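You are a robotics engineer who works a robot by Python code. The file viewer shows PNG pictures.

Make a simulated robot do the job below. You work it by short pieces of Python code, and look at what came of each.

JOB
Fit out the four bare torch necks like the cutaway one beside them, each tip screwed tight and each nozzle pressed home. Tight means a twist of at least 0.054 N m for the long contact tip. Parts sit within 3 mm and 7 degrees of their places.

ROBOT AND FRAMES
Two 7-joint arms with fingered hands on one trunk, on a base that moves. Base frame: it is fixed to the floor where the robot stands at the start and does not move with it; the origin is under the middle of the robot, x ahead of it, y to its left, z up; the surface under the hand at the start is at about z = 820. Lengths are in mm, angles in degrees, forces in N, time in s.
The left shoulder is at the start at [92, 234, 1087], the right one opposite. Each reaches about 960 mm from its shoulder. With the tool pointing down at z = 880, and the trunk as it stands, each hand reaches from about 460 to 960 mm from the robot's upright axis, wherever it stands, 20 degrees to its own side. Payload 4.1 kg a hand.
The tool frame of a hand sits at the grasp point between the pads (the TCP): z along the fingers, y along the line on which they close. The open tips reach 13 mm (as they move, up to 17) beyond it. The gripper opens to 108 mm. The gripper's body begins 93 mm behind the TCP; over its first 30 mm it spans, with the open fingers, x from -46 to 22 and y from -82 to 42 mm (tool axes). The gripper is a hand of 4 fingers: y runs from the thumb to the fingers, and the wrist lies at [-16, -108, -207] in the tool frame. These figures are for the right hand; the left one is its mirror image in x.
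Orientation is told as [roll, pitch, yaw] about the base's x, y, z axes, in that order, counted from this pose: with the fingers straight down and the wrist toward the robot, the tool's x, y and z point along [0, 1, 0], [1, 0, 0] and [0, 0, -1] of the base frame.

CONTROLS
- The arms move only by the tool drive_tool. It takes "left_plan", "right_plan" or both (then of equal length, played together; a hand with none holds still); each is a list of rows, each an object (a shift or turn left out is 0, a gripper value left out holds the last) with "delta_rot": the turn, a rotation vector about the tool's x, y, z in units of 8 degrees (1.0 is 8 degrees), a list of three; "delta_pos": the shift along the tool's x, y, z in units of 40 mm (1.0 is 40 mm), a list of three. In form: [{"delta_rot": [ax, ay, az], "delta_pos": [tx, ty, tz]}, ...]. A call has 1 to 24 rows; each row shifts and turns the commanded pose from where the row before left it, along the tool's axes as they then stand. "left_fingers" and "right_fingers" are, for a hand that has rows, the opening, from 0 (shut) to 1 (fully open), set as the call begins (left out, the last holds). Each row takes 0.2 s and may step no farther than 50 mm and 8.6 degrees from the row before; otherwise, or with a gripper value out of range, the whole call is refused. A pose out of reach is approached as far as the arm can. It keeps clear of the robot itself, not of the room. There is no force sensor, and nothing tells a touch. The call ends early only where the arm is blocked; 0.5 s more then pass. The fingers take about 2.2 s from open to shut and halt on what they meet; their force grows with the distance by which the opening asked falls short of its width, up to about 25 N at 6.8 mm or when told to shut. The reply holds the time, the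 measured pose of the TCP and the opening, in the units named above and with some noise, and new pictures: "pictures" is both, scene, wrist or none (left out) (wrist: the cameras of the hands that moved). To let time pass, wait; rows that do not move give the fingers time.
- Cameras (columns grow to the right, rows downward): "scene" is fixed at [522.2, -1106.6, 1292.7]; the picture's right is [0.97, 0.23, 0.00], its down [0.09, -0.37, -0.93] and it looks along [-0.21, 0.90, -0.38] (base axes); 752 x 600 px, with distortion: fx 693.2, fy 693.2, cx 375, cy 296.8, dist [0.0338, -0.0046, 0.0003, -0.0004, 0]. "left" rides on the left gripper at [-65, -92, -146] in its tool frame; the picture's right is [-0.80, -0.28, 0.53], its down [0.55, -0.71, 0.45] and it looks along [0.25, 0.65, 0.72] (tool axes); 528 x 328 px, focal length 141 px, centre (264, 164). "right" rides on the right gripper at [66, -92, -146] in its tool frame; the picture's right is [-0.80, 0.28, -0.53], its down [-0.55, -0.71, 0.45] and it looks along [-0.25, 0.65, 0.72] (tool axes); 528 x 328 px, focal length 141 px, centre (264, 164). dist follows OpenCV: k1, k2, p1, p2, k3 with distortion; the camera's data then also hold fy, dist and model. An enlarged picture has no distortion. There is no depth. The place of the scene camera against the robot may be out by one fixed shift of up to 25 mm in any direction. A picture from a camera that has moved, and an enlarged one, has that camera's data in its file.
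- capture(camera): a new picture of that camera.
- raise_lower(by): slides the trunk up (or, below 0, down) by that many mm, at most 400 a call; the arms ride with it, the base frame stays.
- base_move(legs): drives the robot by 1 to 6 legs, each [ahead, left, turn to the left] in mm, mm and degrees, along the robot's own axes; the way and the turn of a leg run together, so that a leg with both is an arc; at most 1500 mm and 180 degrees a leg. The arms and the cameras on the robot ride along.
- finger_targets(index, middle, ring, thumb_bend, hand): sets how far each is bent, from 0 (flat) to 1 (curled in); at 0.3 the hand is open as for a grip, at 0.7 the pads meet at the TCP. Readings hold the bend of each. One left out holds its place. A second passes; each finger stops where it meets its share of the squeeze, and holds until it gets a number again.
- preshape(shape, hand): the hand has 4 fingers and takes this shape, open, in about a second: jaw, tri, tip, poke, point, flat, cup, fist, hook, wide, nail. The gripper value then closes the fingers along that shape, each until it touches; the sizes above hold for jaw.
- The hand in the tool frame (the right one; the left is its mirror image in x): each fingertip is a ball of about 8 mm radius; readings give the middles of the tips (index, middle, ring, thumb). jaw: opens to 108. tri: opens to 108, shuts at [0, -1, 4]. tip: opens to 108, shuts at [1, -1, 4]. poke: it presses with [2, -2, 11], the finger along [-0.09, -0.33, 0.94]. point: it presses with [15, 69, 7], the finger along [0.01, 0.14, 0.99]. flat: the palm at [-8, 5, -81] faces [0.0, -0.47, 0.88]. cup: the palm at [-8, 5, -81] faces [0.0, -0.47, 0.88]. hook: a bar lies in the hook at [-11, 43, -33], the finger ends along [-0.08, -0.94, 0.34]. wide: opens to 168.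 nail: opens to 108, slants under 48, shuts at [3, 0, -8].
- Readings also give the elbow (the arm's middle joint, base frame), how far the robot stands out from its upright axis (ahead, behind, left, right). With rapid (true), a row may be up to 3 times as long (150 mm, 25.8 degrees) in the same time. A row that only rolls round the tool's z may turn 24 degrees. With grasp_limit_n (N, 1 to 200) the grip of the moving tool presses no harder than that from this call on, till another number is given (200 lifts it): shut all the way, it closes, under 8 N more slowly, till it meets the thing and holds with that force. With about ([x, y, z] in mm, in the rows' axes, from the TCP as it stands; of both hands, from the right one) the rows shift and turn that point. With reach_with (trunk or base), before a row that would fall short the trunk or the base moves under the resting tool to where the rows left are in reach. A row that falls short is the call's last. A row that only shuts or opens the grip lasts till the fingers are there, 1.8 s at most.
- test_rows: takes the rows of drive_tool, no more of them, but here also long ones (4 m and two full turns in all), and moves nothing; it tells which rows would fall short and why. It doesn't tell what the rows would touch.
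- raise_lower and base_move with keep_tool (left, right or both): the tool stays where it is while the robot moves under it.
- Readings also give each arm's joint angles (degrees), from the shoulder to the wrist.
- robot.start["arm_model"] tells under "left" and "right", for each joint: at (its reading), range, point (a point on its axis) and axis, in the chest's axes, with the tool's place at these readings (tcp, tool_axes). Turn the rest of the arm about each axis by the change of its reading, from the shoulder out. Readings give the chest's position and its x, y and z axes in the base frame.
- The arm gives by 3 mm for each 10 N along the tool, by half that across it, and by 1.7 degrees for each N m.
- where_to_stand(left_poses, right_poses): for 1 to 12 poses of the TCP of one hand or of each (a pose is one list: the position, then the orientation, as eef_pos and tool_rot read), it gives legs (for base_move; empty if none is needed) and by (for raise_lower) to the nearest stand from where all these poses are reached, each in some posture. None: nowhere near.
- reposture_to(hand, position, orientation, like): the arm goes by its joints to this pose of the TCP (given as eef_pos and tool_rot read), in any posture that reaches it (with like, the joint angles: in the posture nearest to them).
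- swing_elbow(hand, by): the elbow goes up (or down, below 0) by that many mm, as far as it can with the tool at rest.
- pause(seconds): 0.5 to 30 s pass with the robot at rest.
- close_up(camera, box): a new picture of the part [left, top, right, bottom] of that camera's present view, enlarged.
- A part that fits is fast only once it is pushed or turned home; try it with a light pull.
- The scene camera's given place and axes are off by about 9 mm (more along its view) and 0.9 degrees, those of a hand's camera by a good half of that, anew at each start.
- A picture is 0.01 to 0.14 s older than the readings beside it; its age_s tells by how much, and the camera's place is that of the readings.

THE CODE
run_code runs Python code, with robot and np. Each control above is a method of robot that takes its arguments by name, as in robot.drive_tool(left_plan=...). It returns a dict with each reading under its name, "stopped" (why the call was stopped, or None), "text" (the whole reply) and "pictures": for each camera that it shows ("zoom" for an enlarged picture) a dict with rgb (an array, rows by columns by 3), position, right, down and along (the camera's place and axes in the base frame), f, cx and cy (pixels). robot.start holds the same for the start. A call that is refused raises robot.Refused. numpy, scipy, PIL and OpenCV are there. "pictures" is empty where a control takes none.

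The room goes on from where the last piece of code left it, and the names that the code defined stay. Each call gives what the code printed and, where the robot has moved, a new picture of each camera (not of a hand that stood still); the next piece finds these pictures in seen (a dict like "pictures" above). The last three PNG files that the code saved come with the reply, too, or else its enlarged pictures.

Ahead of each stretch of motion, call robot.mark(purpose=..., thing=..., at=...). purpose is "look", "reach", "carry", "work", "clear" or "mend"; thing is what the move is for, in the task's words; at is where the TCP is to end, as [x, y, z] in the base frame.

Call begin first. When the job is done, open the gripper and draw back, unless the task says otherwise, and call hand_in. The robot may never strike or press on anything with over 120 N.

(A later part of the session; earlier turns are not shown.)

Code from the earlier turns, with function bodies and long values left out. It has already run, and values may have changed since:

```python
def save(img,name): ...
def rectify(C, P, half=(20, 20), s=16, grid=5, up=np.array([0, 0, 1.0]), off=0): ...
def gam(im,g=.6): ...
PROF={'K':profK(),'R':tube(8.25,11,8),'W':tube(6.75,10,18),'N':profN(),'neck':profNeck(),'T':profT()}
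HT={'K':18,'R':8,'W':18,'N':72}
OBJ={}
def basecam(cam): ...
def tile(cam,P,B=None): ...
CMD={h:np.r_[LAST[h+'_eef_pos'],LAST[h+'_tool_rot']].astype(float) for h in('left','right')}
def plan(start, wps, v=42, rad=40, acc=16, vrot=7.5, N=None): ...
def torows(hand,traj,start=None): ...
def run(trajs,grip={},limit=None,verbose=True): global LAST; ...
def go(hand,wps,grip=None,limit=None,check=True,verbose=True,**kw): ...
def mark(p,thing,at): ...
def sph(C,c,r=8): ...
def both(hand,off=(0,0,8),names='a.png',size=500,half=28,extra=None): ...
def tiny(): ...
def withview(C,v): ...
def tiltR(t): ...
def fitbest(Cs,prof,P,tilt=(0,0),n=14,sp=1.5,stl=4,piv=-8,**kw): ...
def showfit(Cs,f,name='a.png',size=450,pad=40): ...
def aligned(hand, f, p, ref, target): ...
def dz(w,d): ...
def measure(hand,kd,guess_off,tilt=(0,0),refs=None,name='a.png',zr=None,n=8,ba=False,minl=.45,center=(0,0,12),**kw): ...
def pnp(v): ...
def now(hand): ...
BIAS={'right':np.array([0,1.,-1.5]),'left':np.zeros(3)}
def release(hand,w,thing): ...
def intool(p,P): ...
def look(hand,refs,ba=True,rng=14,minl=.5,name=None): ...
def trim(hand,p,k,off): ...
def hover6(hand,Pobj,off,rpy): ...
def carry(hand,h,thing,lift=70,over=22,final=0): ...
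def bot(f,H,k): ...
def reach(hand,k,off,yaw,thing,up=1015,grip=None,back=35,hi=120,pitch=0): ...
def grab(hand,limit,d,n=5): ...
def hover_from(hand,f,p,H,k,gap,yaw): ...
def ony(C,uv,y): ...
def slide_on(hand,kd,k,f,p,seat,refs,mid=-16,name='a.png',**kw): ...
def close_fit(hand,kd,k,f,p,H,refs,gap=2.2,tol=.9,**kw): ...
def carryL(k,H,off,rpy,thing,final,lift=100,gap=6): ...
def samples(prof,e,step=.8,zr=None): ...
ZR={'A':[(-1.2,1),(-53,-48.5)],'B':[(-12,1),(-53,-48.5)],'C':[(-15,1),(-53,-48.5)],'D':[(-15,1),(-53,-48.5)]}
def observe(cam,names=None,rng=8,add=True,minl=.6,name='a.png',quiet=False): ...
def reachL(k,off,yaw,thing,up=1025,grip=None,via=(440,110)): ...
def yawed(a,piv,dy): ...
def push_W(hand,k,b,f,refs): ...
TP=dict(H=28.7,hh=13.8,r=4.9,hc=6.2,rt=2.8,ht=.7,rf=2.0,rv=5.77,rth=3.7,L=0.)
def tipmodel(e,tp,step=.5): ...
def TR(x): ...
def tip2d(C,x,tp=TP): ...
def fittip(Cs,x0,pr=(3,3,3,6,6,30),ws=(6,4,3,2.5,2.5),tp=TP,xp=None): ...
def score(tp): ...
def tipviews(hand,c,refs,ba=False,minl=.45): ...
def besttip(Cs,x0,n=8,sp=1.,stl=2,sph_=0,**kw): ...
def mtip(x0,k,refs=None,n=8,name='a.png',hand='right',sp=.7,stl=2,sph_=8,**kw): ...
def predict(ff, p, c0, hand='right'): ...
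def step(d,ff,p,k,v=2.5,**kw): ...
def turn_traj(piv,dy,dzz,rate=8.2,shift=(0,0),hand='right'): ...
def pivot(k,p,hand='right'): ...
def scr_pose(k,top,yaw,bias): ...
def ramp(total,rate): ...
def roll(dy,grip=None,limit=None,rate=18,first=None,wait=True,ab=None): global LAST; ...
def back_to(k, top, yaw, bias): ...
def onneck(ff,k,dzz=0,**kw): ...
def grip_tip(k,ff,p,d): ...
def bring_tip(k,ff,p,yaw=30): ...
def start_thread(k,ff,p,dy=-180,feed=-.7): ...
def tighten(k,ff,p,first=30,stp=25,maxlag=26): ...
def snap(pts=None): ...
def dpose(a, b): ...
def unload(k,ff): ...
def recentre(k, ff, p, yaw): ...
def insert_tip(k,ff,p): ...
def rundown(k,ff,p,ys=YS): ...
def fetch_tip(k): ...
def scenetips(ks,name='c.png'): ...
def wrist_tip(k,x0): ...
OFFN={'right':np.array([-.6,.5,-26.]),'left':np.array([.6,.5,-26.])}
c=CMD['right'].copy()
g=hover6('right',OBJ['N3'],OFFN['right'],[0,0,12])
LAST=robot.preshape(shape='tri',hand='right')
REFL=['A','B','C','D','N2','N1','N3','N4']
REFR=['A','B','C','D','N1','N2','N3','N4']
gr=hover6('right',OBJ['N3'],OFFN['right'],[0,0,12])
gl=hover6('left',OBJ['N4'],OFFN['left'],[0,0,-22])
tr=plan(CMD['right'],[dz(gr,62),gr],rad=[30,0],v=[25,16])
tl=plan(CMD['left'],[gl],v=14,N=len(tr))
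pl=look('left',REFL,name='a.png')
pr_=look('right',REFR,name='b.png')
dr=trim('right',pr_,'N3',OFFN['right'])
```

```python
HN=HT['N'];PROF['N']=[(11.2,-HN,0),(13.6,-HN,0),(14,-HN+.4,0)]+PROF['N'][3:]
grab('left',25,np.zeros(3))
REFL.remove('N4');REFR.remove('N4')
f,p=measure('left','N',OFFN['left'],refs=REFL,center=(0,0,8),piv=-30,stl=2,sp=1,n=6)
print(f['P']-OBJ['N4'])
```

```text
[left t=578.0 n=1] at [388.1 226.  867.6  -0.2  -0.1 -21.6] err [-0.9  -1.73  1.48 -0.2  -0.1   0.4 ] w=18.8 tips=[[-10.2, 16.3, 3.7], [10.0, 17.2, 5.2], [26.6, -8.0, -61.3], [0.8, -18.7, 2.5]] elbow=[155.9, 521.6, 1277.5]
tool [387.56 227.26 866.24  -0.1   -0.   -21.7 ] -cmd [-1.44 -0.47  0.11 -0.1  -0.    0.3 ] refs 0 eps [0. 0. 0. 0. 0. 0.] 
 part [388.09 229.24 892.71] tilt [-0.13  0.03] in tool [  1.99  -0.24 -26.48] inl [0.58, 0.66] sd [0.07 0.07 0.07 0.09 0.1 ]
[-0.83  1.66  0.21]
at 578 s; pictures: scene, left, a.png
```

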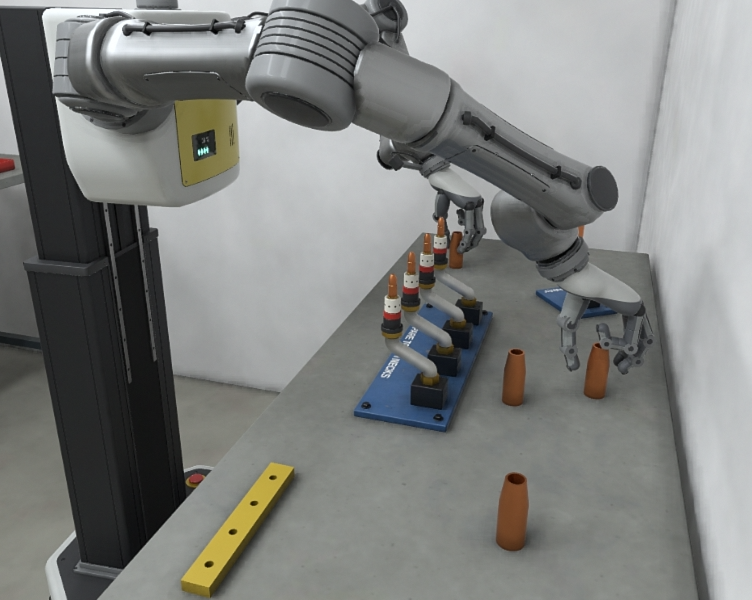

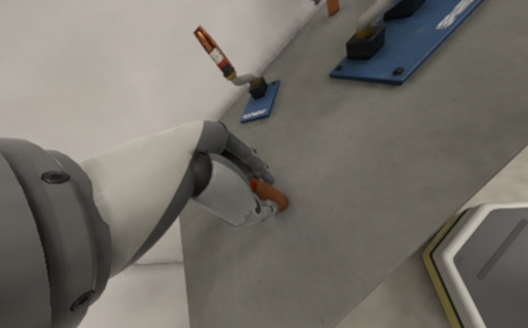

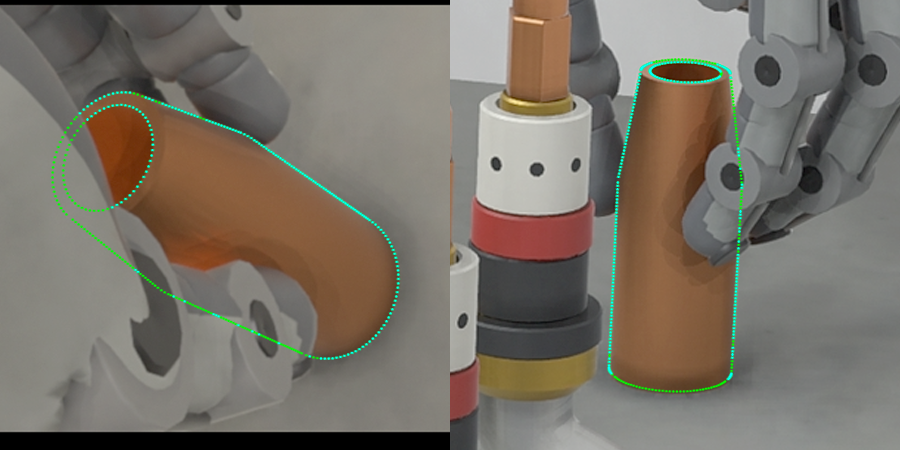

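```python
TIPH=TP['H']
off=np.array([1.,0,-26.3])
h=hover6('left',OBJ['D']+[0,0,HN+TIPH+7],off,[0,0,0]);c=CMD['left'].copy();SEAT=-41.
mark('carry','nozzle',dz(h,-(TIPH+7)+SEAT))
go('left',[dz(c,120),np.r_[h[0],h[1]+80,h[2]+22,0,0,-3],dz(h,16),h],rad=[80,60,12,0],v=[32,42,30,10])
f,p=measure('left','N',off,refs=REFL,center=(0,0,14),piv=-30,stl=3,sp=1,n=10,ba=True);b=bot(f,HN,'D')
```

```text
left hand would fall short: row 7, 8, 9, 10, 11 (row 7: joint 3, 4 at its end (1 is at the shoulder); short by 37.0 mm and 3.0 degrees; another posture of the arm reaches the last pose; with reach_with the robot looks for a place from which the rows are in reach)
Traceback (most recent call last):
  File "code135", line 5, in <module>
    go('left',[dz(c,120),np.r_[h[0],h[1]+80,h[2]+22,0,0,-3],dz(h,16),h],rad=[80,60,12,0],v=[32,42,30,10])
    ~~^^^^^^^^^^^^^^^^^^^^^^^^^^^^^^^^^^^^^^^^^^^^^^^^^^^^^^^^^^^^^^^^^^^^^^^^^^^^^^^^^^^^^^^^^^^^^^^^^^^
  File "code17", line 54, in go
    if not tx.startswith('every'): print(tx);raise RuntimeError('not in reach')
                                             ^^^^^^^^^^^^^^^^^^^^^^^^^^^^^^^^^^
RuntimeError: not in reach
at 578 s; pictures: scene
```

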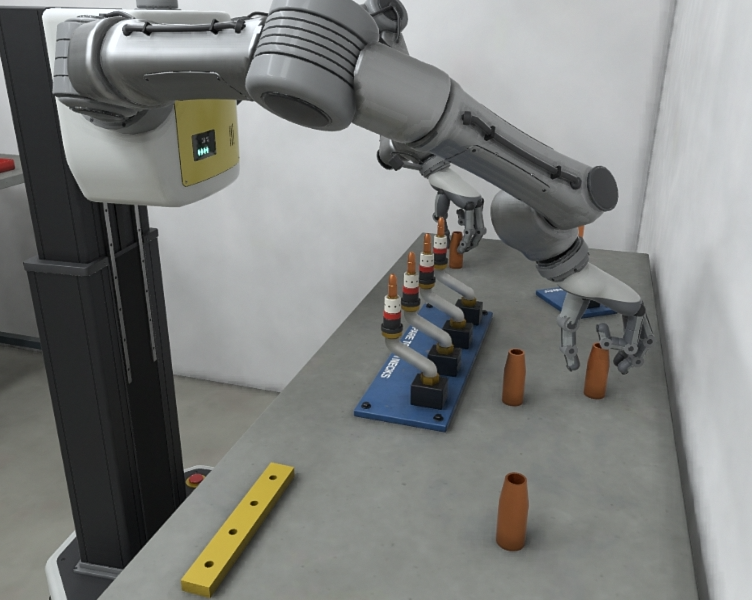

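```python
def tst(hand,wps,**kw):
    t=plan(CMD[hand],wps,**kw);return robot.test_rows(**{hand+'_plan':torows(hand,t[::-1][::max(1,int(np.ceil(len(t)/24)))][::-1])})['text'].split('\n')[0][:170],len(t)
for yw in (0,-8,-15,-22):
  for vx in (420,445):
    h=hover6('left',OBJ['D']+[0,0,HN+TIPH+7],off,[0,0,yw])
    w=[dz(c,70),np.r_[vx,90,h[2]-5,0,0,(yw-22)/2],np.r_[h[0]+10,h[1]+35,h[2]+14,0,0,yw],dz(h,12),h]
    print(yw,vx,tst('left',w,rad=[55,90,30,10,0],v=[32,42,42,28,10]))
tiny()
```

```text
0 420 ('every row is in reach', 13)
0 445 ('every row is in reach', 13)
-8 420 ('every row is in reach', 13)
-8 445 ('every row is in reach', 13)
-15 420 ('every row is in reach', 13)
-15 445 ('every row is in reach', 13)
-22 420 ('every row is in reach', 13)
-22 445 ('every row is in reach', 13)
at 578 s; pictures: scene
```

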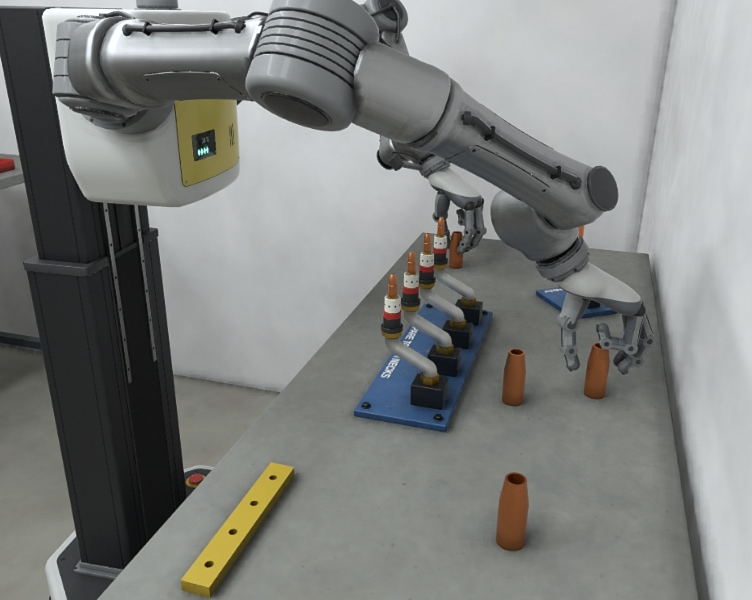

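```python
yw=-3;h=hover6('left',OBJ['D']+[0,0,HN+TIPH+7],off,[0,0,yw])
mark('carry','nozzle',dz(h,-(TIPH+7)+SEAT))
go('left',[dz(c,70),np.r_[430,90,h[2]-3,0,0,-12],np.r_[h[0]+10,h[1]+38,h[2]+16,0,0,yw],dz(h,13),h],rad=[55,90,30,10,0],v=[30,40,40,26,10])
f,p=measure('left','N',off,refs=REFL,center=(0,0,14),piv=-30,stl=3,sp=1,n=10,ba=True);b=bot(f,HN,'D')
```

```text
[left t=581.9 n=13] at [ 389.6  -55.  1051.5   -0.3   -0.1   -3. ] err [-0.55 -0.74 -0.37 -0.3  -0.1   0.  ] w=17.3 tips=[[-9.8, 15.5, 3.9], [11.3, 18.5, 4.7], [27.4, -3.1, -70.6], [0.2, -17.4, 3.4]] elbow=[292.9, 262.4, 1437.2]
left A:0.88(9.3,-6.4) B:0.76(5.0,-4.1) C:0.84(2.7,-2.3) D:0.80(1.6,-2.0) N2:0.88(2.8,-3.4) N1:0.87(8.2,-8.8)X N3:0.74(1.4,-3.2)
tool [ 388.61  -55.15 1051.77   -0.03   -0.06   -3.07] -cmd [-1.53 -0.89 -0.1  -0.03 -0.06 -0.07] refs 6 eps [ 0.02  0.58 -0.46  0.1   0.01  0.03] 
 part [ 391.08  -51.05 1078.16] tilt [-1.75  1.39] in tool [  4.21   2.28 -26.39] inl [0.52, 0.57] sd [0.07 0.07 0.06 0.11 0.09]
bottom rel. neck top [-0.07  0.65 34.93]
at 582 s; pictures: scene, left, a.png
```

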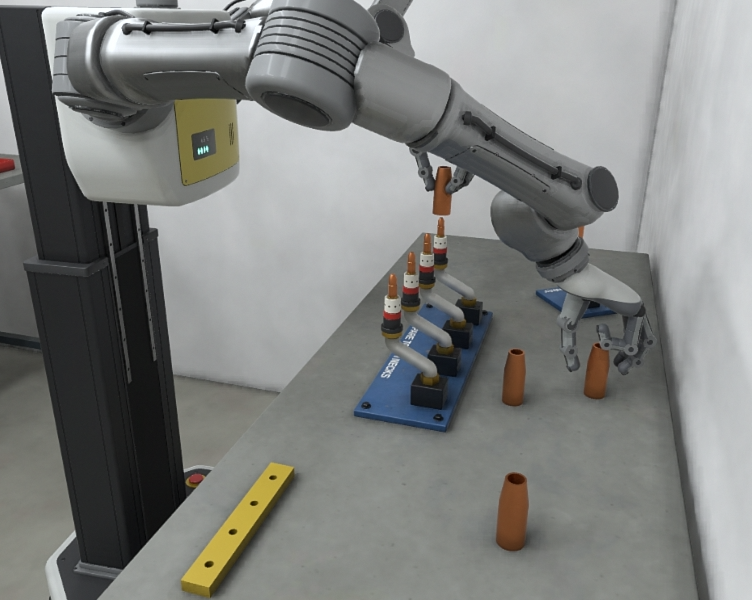

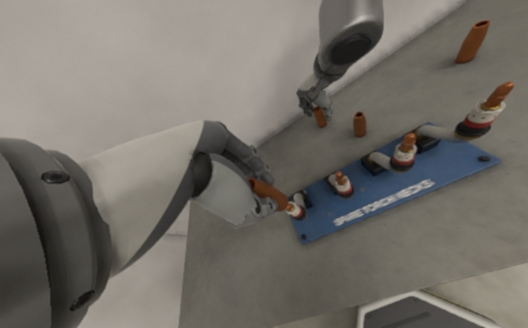

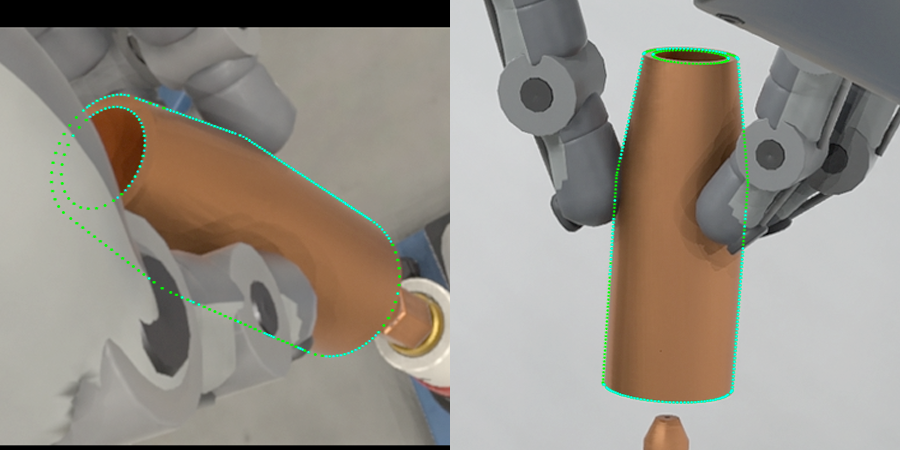

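```python
def nmeas(hand,k,f,refs,name='a.png',**kw):
    f,p=measure(hand,'N',f['off'],refs=refs,center=(0,0,14),piv=-30,stl=1.5,sp=.8,n=6,name=name,**kw);b=bot(f,HN,k);return f,p,b
a=aligned('left',f,p,[0,0,-HN],OBJ['D'])
go('left',[dz(a,24),dz(a,1.5)],v=[9,10],rad=6)
f,p,b=nmeas('left','D',f,REFL)
```

```text
[left t=583.1 n=4] at [ 387.4  -58.3 1020.     1.6   -1.4   -3. ] err [-1.72 -2.02  1.67 -0.22 -0.1   0.02] w=17.3 tips=[[-9.8, 15.5, 3.9], [11.3, 18.5, 4.7], [27.4, -3.1, -70.6], [0.2, -17.4, 3.4]] elbow=[307.2, 241.9, 1418.3]
tool [ 387.83  -56.94 1018.24    1.75   -1.39   -3.08] -cmd [-1.29 -0.66 -0.09 -0.07 -0.09 -0.06] refs 6 eps [-0.51  1.19  0.29  0.   -0.11  0.02] 
 part [ 389.46  -53.57 1045.34] tilt [-0.14 -0.1 ] in tool [  4.28   2.11 -26.93] inl [0.41, 0.61] sd [0.07 0.1  0.07 0.13 0.1 ]
bottom rel. neck top [0.17 0.13 2.05]
at 583 s; pictures: scene, left, a.png
```

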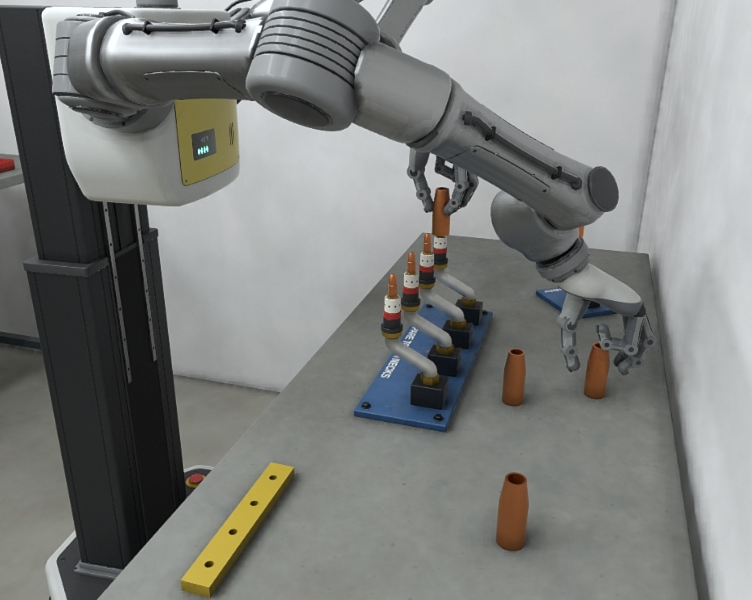

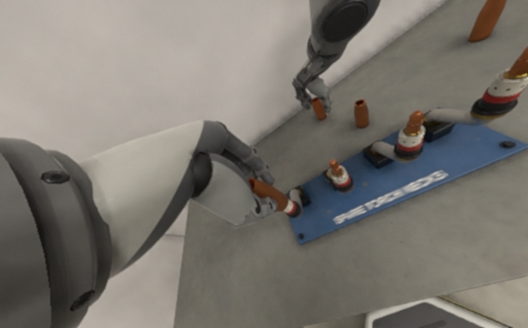

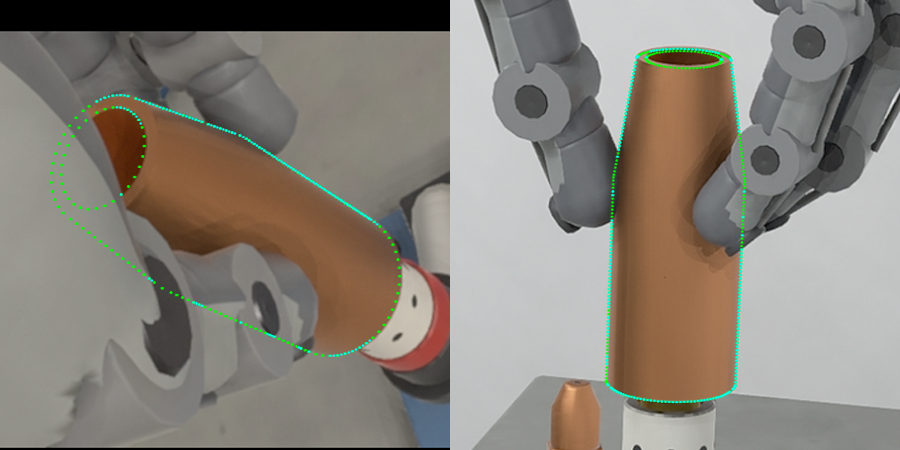

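```python
a=aligned('left',f,p,[0,0,-HN],OBJ['D'])
go('left',[dz(a,-16)],v=6)
f,p,b=nmeas('left','D',f,REFL)
```

```text
[left t=584.5 n=4] at [ 388.3  -57.  1000.3    1.6   -1.5   -3. ] err [-0.72 -0.48  0.02 -0.36 -0.3   0.02] w=17.3 tips=[[-9.8, 15.5, 3.9], [11.3, 18.5, 4.7], [27.4, -3.1, -70.6], [0.2, -17.4, 3.4]] elbow=[316.6, 238.5, 1401.4]
tool [ 388.23  -56.93 1000.55    1.73   -1.45   -3.07] -cmd [-0.79 -0.4   0.27 -0.23 -0.26 -0.05] refs 4 eps [-0.8  -1.75 -0.35 -0.07 -0.06 -0.06] 
 part [ 389.95  -53.22 1027.85] tilt [-0.66  0.01] in tool [  4.61   2.21 -27.12] inl [0.39, 0.52] sd [0.08 0.11 0.07 0.14 0.11]
bottom rel. neck top [  0.53  -0.16 -15.44]
at 584 s; pictures: scene, left, a.png
```

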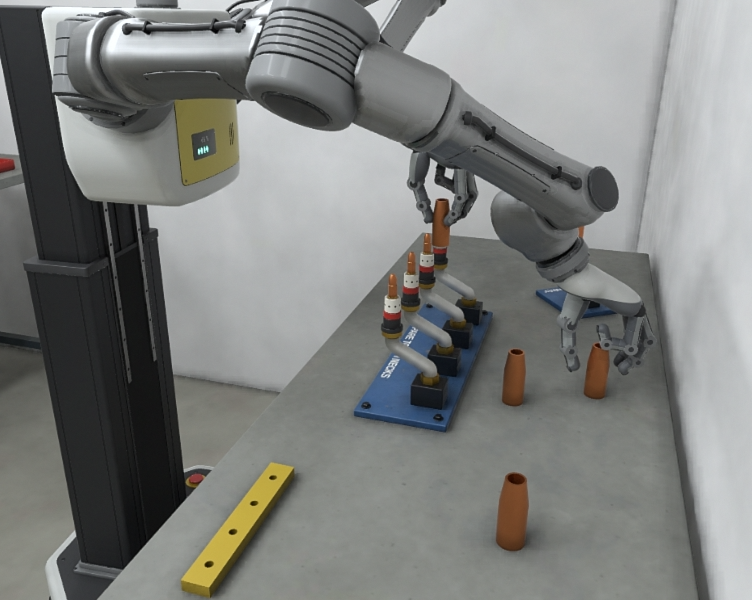

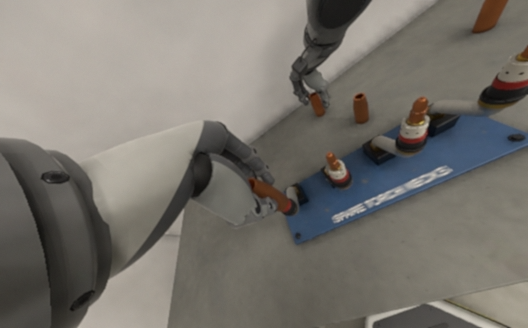

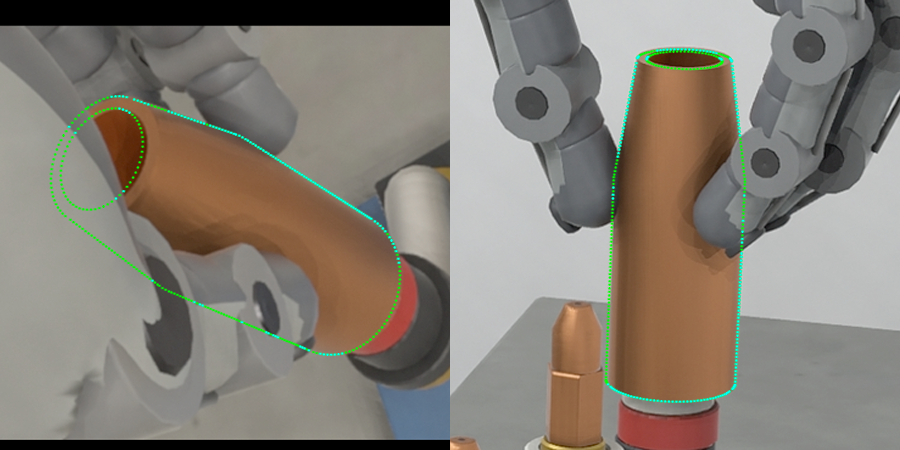

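```python
a=CMD['left'].copy();a[:3]-=b*[.8,.8,1]
mark('work','nozzle',dz(a,SEAT))
go('left',[dz(a,-29)],v=4.5)
f,p,b=nmeas('left','D',f,REFL)
```

```text
[left t=585.8 n=4] at [387.3 -56.7 988.8   1.6  -1.5  -3. ] err [-1.3  -0.31  2.08 -0.36 -0.3   0.02] w=17.6 tips=[[-10.4, 14.3, 4.1], [11.1, 18.3, 4.1], [27.4, -3.1, -70.6], [0.2, -17.4, 3.4]] elbow=[321.3, 238.8, 1391.8]
tool [387.88 -56.66 988.54   1.75  -1.63  -3.05] -cmd [-0.72 -0.27  1.81 -0.21 -0.44 -0.02] refs 5 eps [ 0.03 -0.88  0.24 -0.05 -0.07 -0.04] 
 part [ 389.22  -52.79 1016.15] tilt [-1.13 -0.06] in tool [  4.78   1.92 -27.44] inl [0.48, 0.5] sd [0.08 0.11 0.07 0.14 0.1 ]
bottom rel. neck top [ -0.12  -0.32 -27.12]
at 586 s; pictures: scene, left, a.png
```

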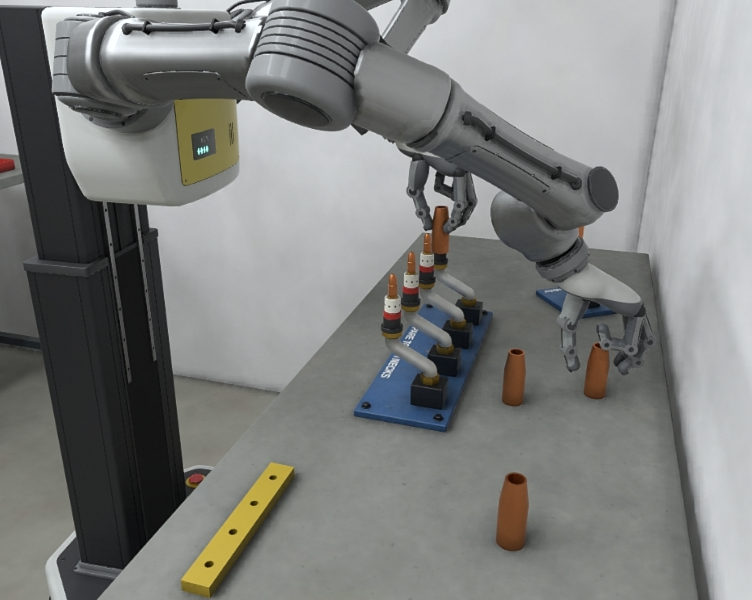

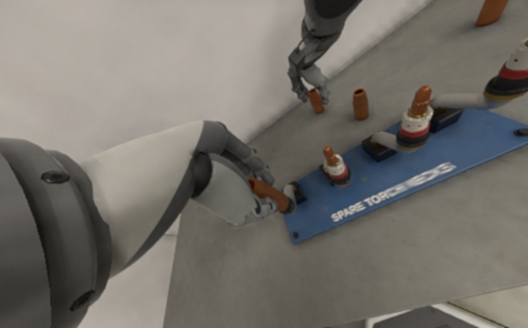

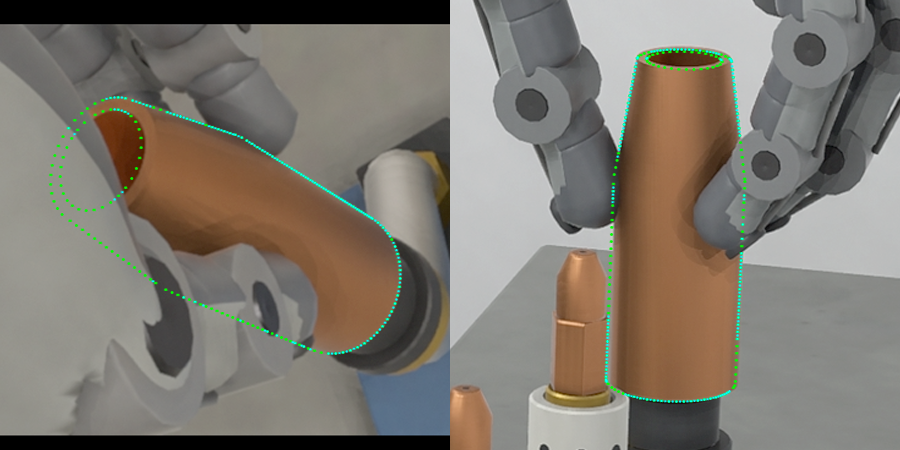

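```python
a=aligned('left',f,p,[0,0,-HN],OBJ['D']);print(a-CMD['left'])
a[2]+=1.5   # the present lag is load, not error
go('left',[dz(a,-43)],v=4.5)
f,p,b=nmeas('left','D',f,REFL)
```

```text
[ 0.16 -0.55 27.07  1.12  0.12 -0.02]
[left t=587.0 n=4] at [388.2 -58.2 977.9   2.8  -1.2  -3. ] err [-0.56 -1.26  5.61 -0.28 -0.12  0.05] w=18.9 tips=[[-8.7, 14.4, 4.0], [11.1, 18.3, 4.1], [27.4, -3.1, -70.6], [-0.4, -16.3, 2.0]] elbow=[328.0, 224.6, 1385.4]
tool [388.68 -57.71 977.08   3.01  -1.25  -3.05] -cmd [-0.08 -0.77  4.79 -0.07 -0.17 -0.01] refs 5 eps [-0.64 -0.08 -0.18 -0.03 -0.1   0.02] 
 part [ 390.17  -54.16 1005.79] tilt [0.16 0.8 ] in tool [  5.13   1.93 -28.45] inl [0.45, 0.55] sd [0.08 0.1  0.07 0.14 0.11]
bottom rel. neck top [ -0.25  -0.07 -37.5 ]
at 587 s; pictures: scene, left, a.png
```

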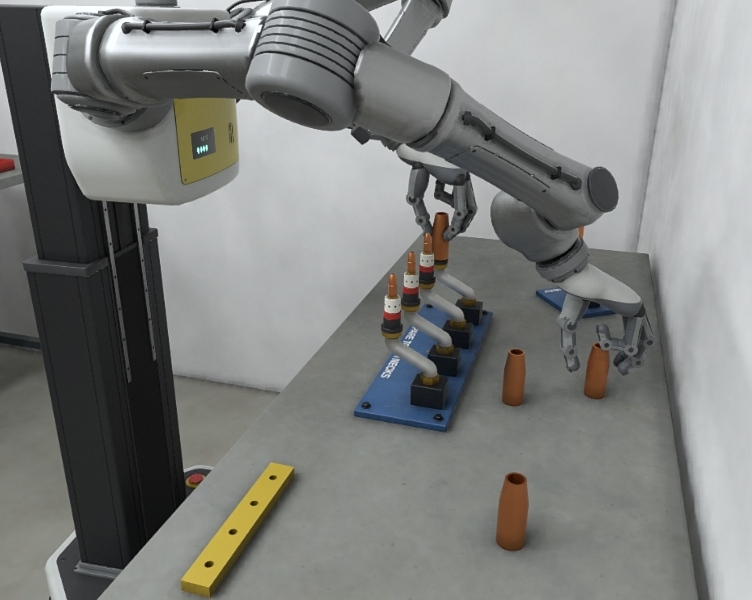

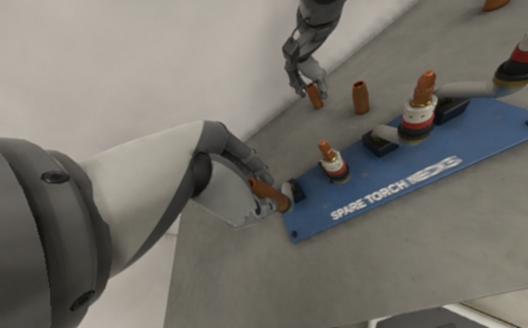

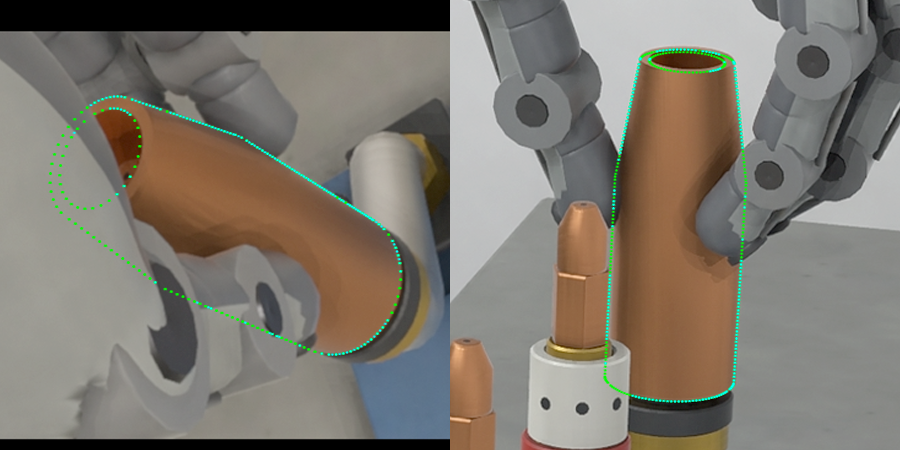

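```python
a=CMD['left'].copy();a[0]-=.4
go('left',[dz(a,-7)],v=3.5)
f,p,b=nmeas('left','D',f,REFL)
def seatpic(ks,name='c.png',cut=True):
    Bs=basecam('scene');ims=[]
    for k in ks:
        C=tile('scene',OBJ[k]+[0,0,-10],Bs);ims.append(rectify(C,OBJ[k]+[0,0,-12],(20,48),8,grid=0))
    if cut:
        P=CUT+[0,0,-12];C=tile('scene',P,Bs);ims.append(rectify(C,P,(20,48),8,grid=0))
    save(gam(np.hstack(ims),.7),name)
CUT=np.array([590.,100.,971.7])
seatpic('D')
```

```text
[left t=588.0 n=2] at [388.9 -58.6 974.1   2.8  -1.6  -3. ] err [ 0.54 -1.66  8.81 -0.28 -0.52  0.05] w=19.6 tips=[[-8.6, 13.3, 3.1], [8.9, 17.1, 4.1], [27.4, -3.1, -70.6], [0.8, -18.4, 1.7]] elbow=[326.9, 230.7, 1379.2]
tool [388.72 -57.62 972.96   2.97  -1.57  -2.99] -cmd [ 0.36 -0.68  7.67 -0.11 -0.5   0.06] refs 5 eps [-0.7  -0.72 -0.93 -0.01 -0.12 -0.05] 
 part [ 389.44  -53.91 1003.03] tilt [0.02 0.33] in tool [  5.29   1.36 -29.81] inl [0.49, 0.55] sd [0.07 0.09 0.07 0.12 0.1 ]
bottom rel. neck top [ -0.38  -0.   -40.26]
at 588 s; pictures: scene, left, a.png, c.png
```

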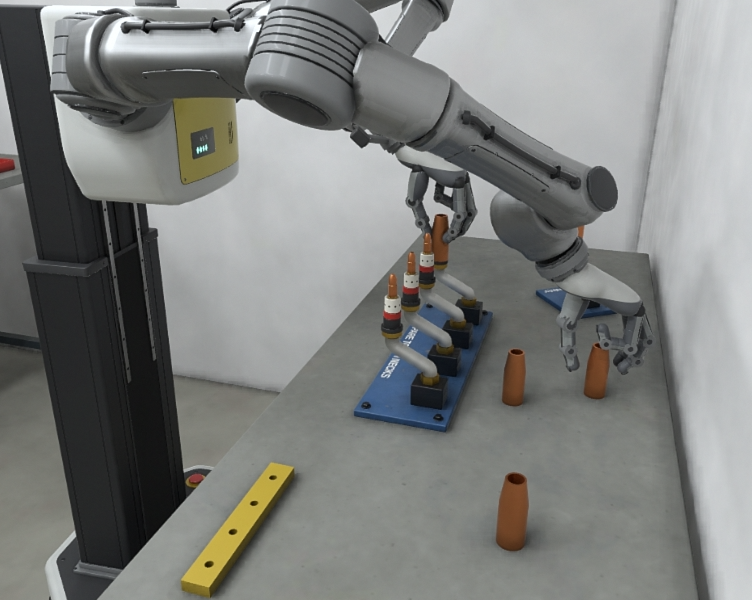

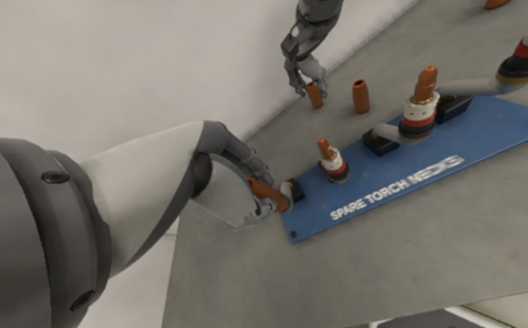

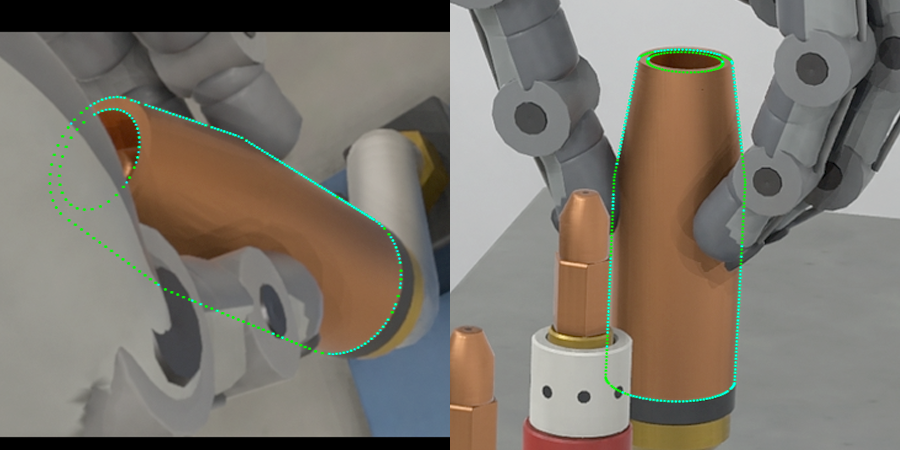

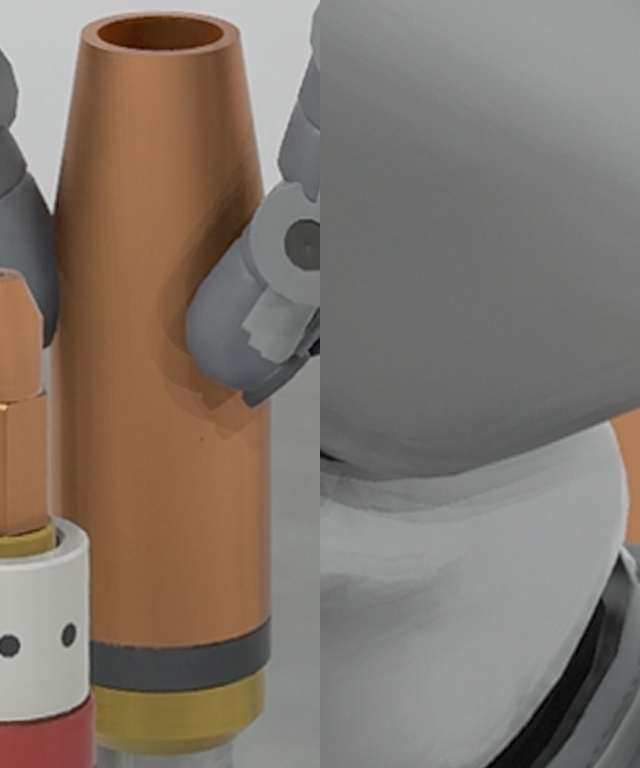

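```python
go('left',[dz(CMD['left'],-4)],v=3)
f,p,b=nmeas('left','D',f,REFL)
seatpic('D',cut=False)
```

```text
[left t=588.9 n=2] at [387.8 -59.1 971.4   2.8  -1.6  -2.9] err [-0.56 -2.16 10.11 -0.28 -0.52  0.15] w=18.9 tips=[[-9.3, 12.8, 3.2], [7.9, 19.0, 4.3], [27.4, -3.1, -70.6], [-0.3, -16.2, 1.8]] elbow=[331.0, 223.3, 1377.5]
tool [388.14 -58.7  970.23   2.96  -1.64  -2.93] -cmd [-0.22 -1.76  8.94 -0.12 -0.56  0.12] refs 5 eps [ 0.25 -0.36 -0.06  0.01 -0.1  -0.01] 
 part [ 389.35  -53.68 1003.04] tilt [-0.22  0.3 ] in tool [  6.77   1.89 -32.47] inl [0.45, 0.55] sd [0.08 0.09 0.07 0.12 0.1 ]
bottom rel. neck top [ -0.44  -0.07 -40.25]
at 589 s; pictures: scene, a.png, c.png
```

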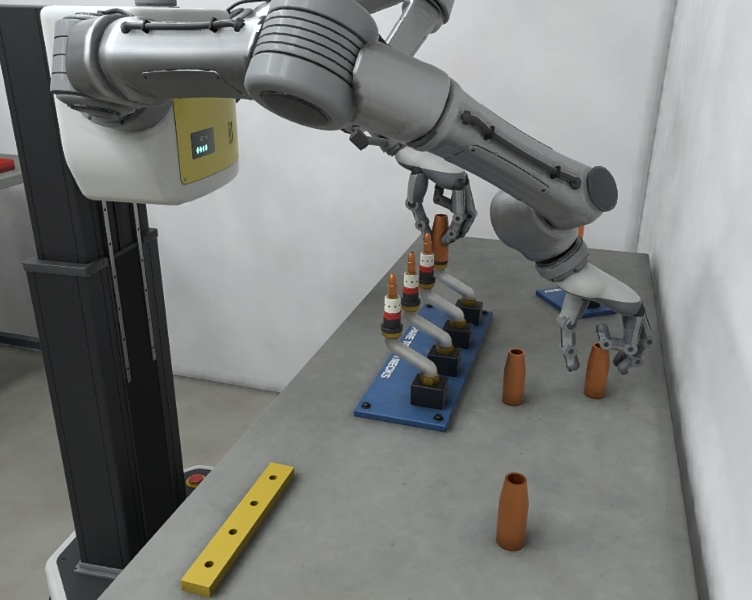

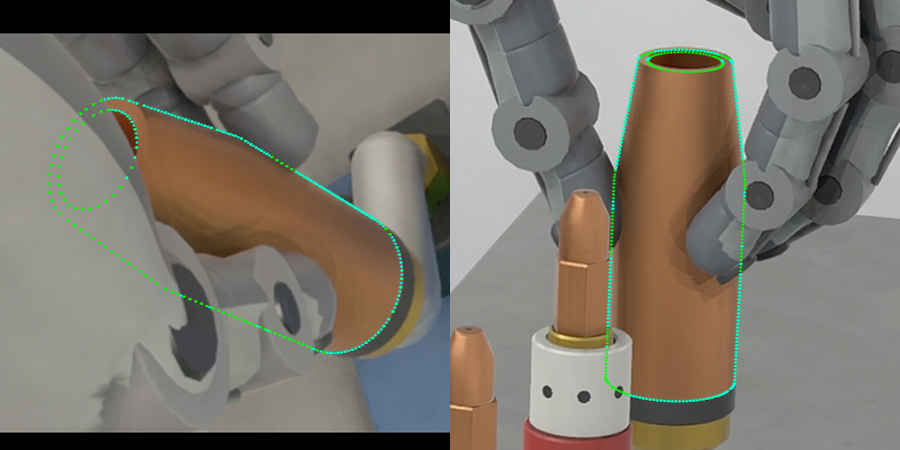

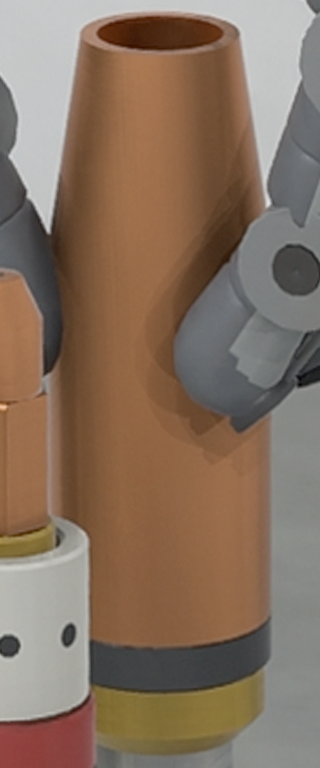

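```python
lag=(p-CMD['left'])[2]
go('left',[dz(CMD['left'],lag+3.5)],v=5)
f,p,b=nmeas('left','D',f,REFL)
Bs=basecam('scene');ims=[]
for k in 'ABD':
    C=tile('scene',OBJ[k]+[0,0,-40],Bs);ims.append(rectify(C,OBJ[k]+[0,0,-42],(18,18),12,grid=0))
save(gam(np.hstack(ims),.55),'c.png')
```

```text
[left t=590.0 n=3] at [388.  -59.  972.9   2.8  -1.1  -3. ] err [-0.36 -2.06 -0.83 -0.28 -0.02  0.05] w=17.7 tips=[[-9.3, 12.8, 3.2], [10.1, 19.1, 4.9], [27.4, -3.1, -70.6], [-0.3, -16.2, 1.8]] elbow=[329.7, 225.7, 1376.6]
tool [387.85 -58.69 972.06   3.    -1.14  -3.01] -cmd [-0.51 -1.75 -1.67 -0.08 -0.06  0.04] refs 5 eps [ 0.86  0.25  0.99 -0.03 -0.1   0.  ] 
 part [ 389.61  -53.29 1003.08] tilt [-0.62  0.54] in tool [  7.11   2.09 -30.65] inl [0.43, 0.56] sd [0.08 0.1  0.07 0.14 0.1 ]
bottom rel. neck top [ -0.47  -0.18 -40.2 ]
at 590 s; pictures: scene, a.png, c.png
```

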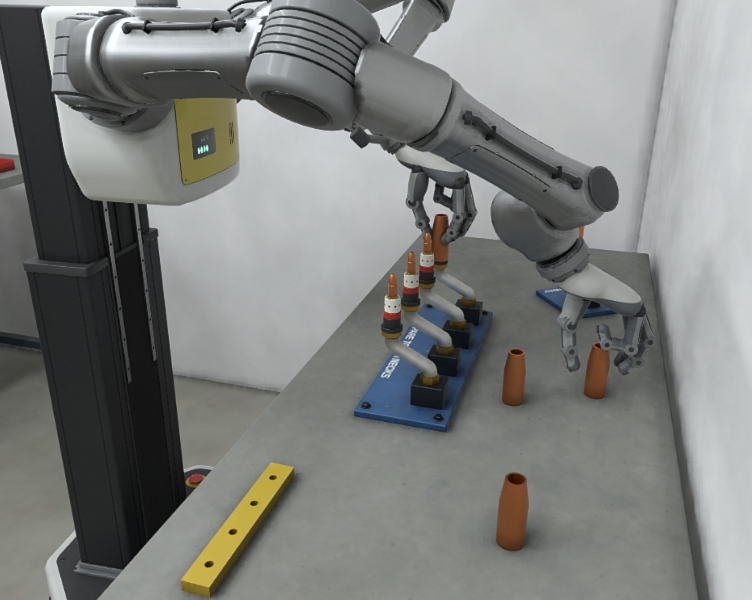

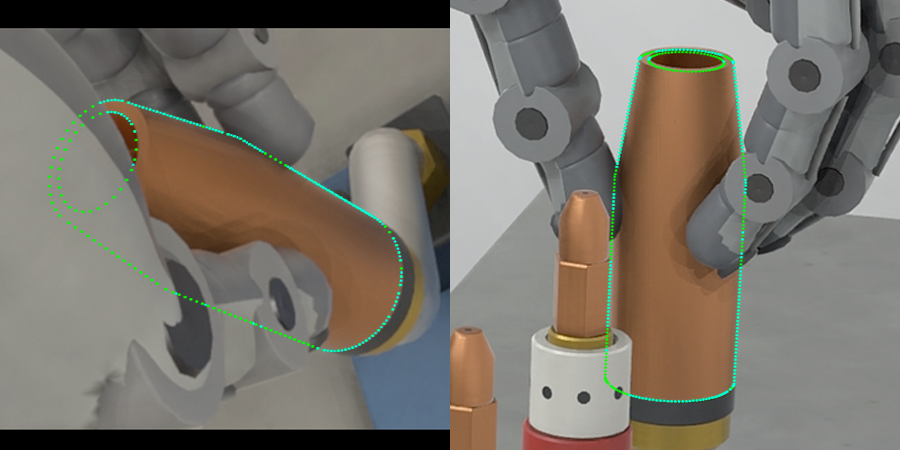

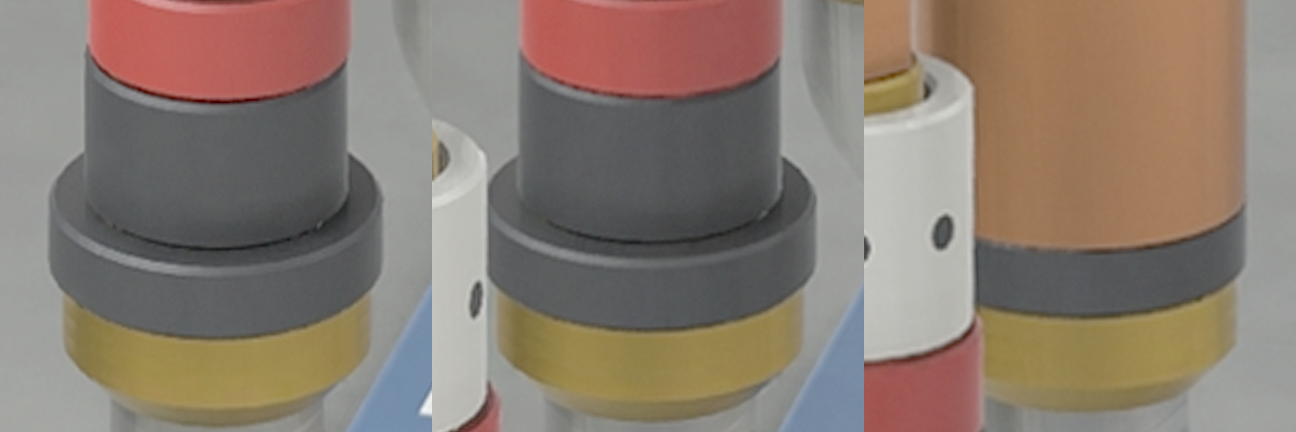

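```python
SEAT=-40.3
c=CMD['left'].copy();park=np.array([450,185,1040,0,0,-20.])
mark('clear','nozzle',park)
run({'left':np.array([CMD['left']])},{'left':50/108},verbose=False)
go('left',[dz(c,72),np.r_[430,70,1052,0,0,-12],park],rad=[25,70,0],v=[22,40,40])
mark('reach','nozzle',CMD['right'][:3]+dr)
grab('right',25,dr*[1,1,1],n=4)
REFR.remove('N3');REFL.remove('N3')
f,p=measure('right','N',OFFN['right'],refs=REFR,center=(0,0,8),piv=-30,stl=2,sp=1,n=6)
print(f['P']-OBJ['N3'])
seatpic('D',cut=False)
```

```text
[left t=595.1 n=11] at [ 447.9  182.4 1039.2   -0.3    0.1  -20. ] err [-2.1 -2.6 -0.8 -0.3  0.1  0. ] w=49.5 tips=[[-9.7, 33.2, 4.6], [9.5, 33.3, 3.4], [26.6, -7.0, -59.5], [2.9, -32.6, 3.3]] elbow=[155.8, 482.8, 1393.1]
[right t=596.3 n=4] at [ 627.6 -239.3  867.1   -0.3   -0.3   12.5] err [-3.97  2.64  1.4  -0.3  -0.3   0.5 ] w=19.1 tips=[[9.2, 16.4, 5.4], [-10.0, 16.8, 5.3], [-27.2, -7.4, -59.5], [-0.7, -21.6, 2.6]] elbow=[312.5, -467.2, 1255.1]
tool [ 628.27 -240.26  867.76   -0.2    -0.35   12.34] -cmd [-3.3   1.68  2.07 -0.2  -0.35  0.34] refs 0 eps [0. 0. 0. 0. 0. 0.] 
 part [ 627.52 -241.22  893.8 ] tilt [-0.01 -0.46] in tool [ -0.87  -0.78 -26.04] inl [0.64, 0.47] sd [0.06 0.07 0.06 0.1  0.08]
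[-0.92 -2.17  1.32]
at 596 s; pictures: scene, right, left, a.png, c.png
```

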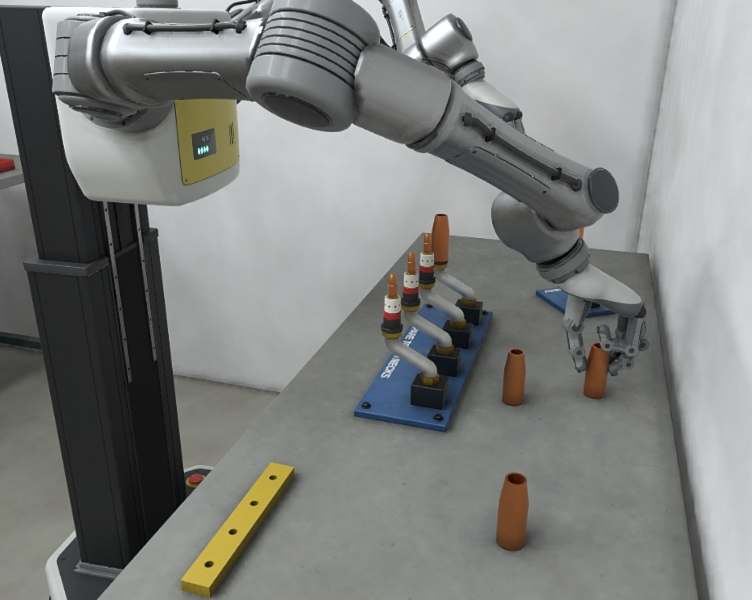

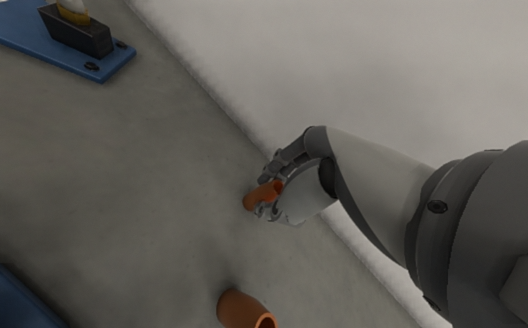

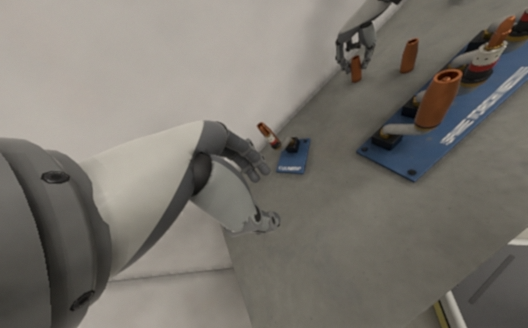

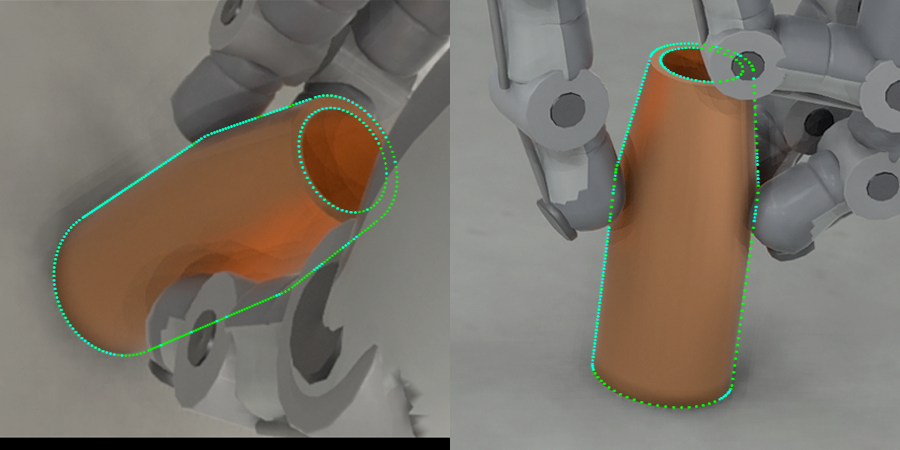

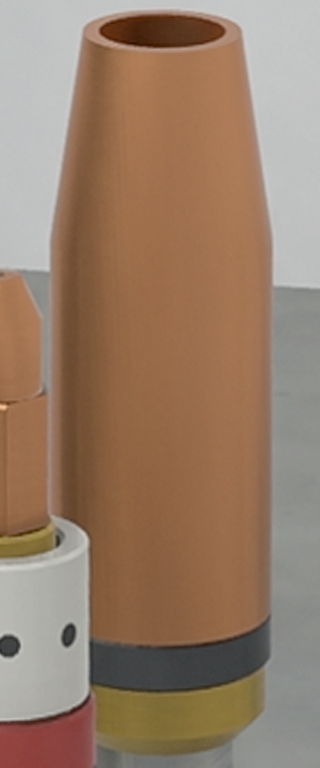

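```python
OBJ['N8']=OBJ['D']+[0,0,HN+SEAT];REFR.append('N8')
BIAS['right']=np.array([-2.6,1.,-1.])
def ncarry(k,off,rpy):
    h=hover6('right',OBJ[k]+[0,0,HN+TIPH+7],off,rpy);c=CMD['right'].copy();u=h[:2]-c[:2];u/=np.linalg.norm(u)
    mark('carry','nozzle',dz(h,-(TIPH+7)+SEAT))
    go('right',[dz(c,110),np.r_[h[:2]-u*62,h[2]+18,h[3:]],dz(h,14),h],rad=[75,45,11,0],v=[32,40,26,10])
ncarry('C',f['off'],[0,0,12])
f,p=measure('right','N',f['off'],refs=REFR,center=(0,0,14),piv=-30,stl=3,sp=1,n=10);b=bot(f,HN,'C')
```

```text
[right t=600.1 n=13] at [ 381.  -141.8 1051.8   -0.3   -0.3   12.5] err [-3.88  1.59 -1.73 -0.3  -0.3   0.5 ] w=16.6 tips=[[10.5, 15.2, 5.2], [-9.0, 15.9, 4.1], [-26.3, -4.9, -71.6], [-1.3, -18.0, 2.9]] elbow=[254.3, -477.9, 1411.9]
tool [ 381.02 -142.77 1051.     -0.27   -0.39   12.46] -cmd [-3.86  0.62 -2.53 -0.27 -0.39  0.46] refs 6 eps [-0.15  0.35 -1.   -0.07 -0.14 -0.05] 
 part [ 381.63 -141.59 1077.48] tilt [-2.87  0.57] in tool [  0.9    1.03 -26.48] inl [0.53, 0.65] sd [0.08 0.07 0.06 0.1  0.1 ]
bottom rel. neck top [-0.79 -1.77 34.29]
at 600 s; pictures: scene, right, a.png
```

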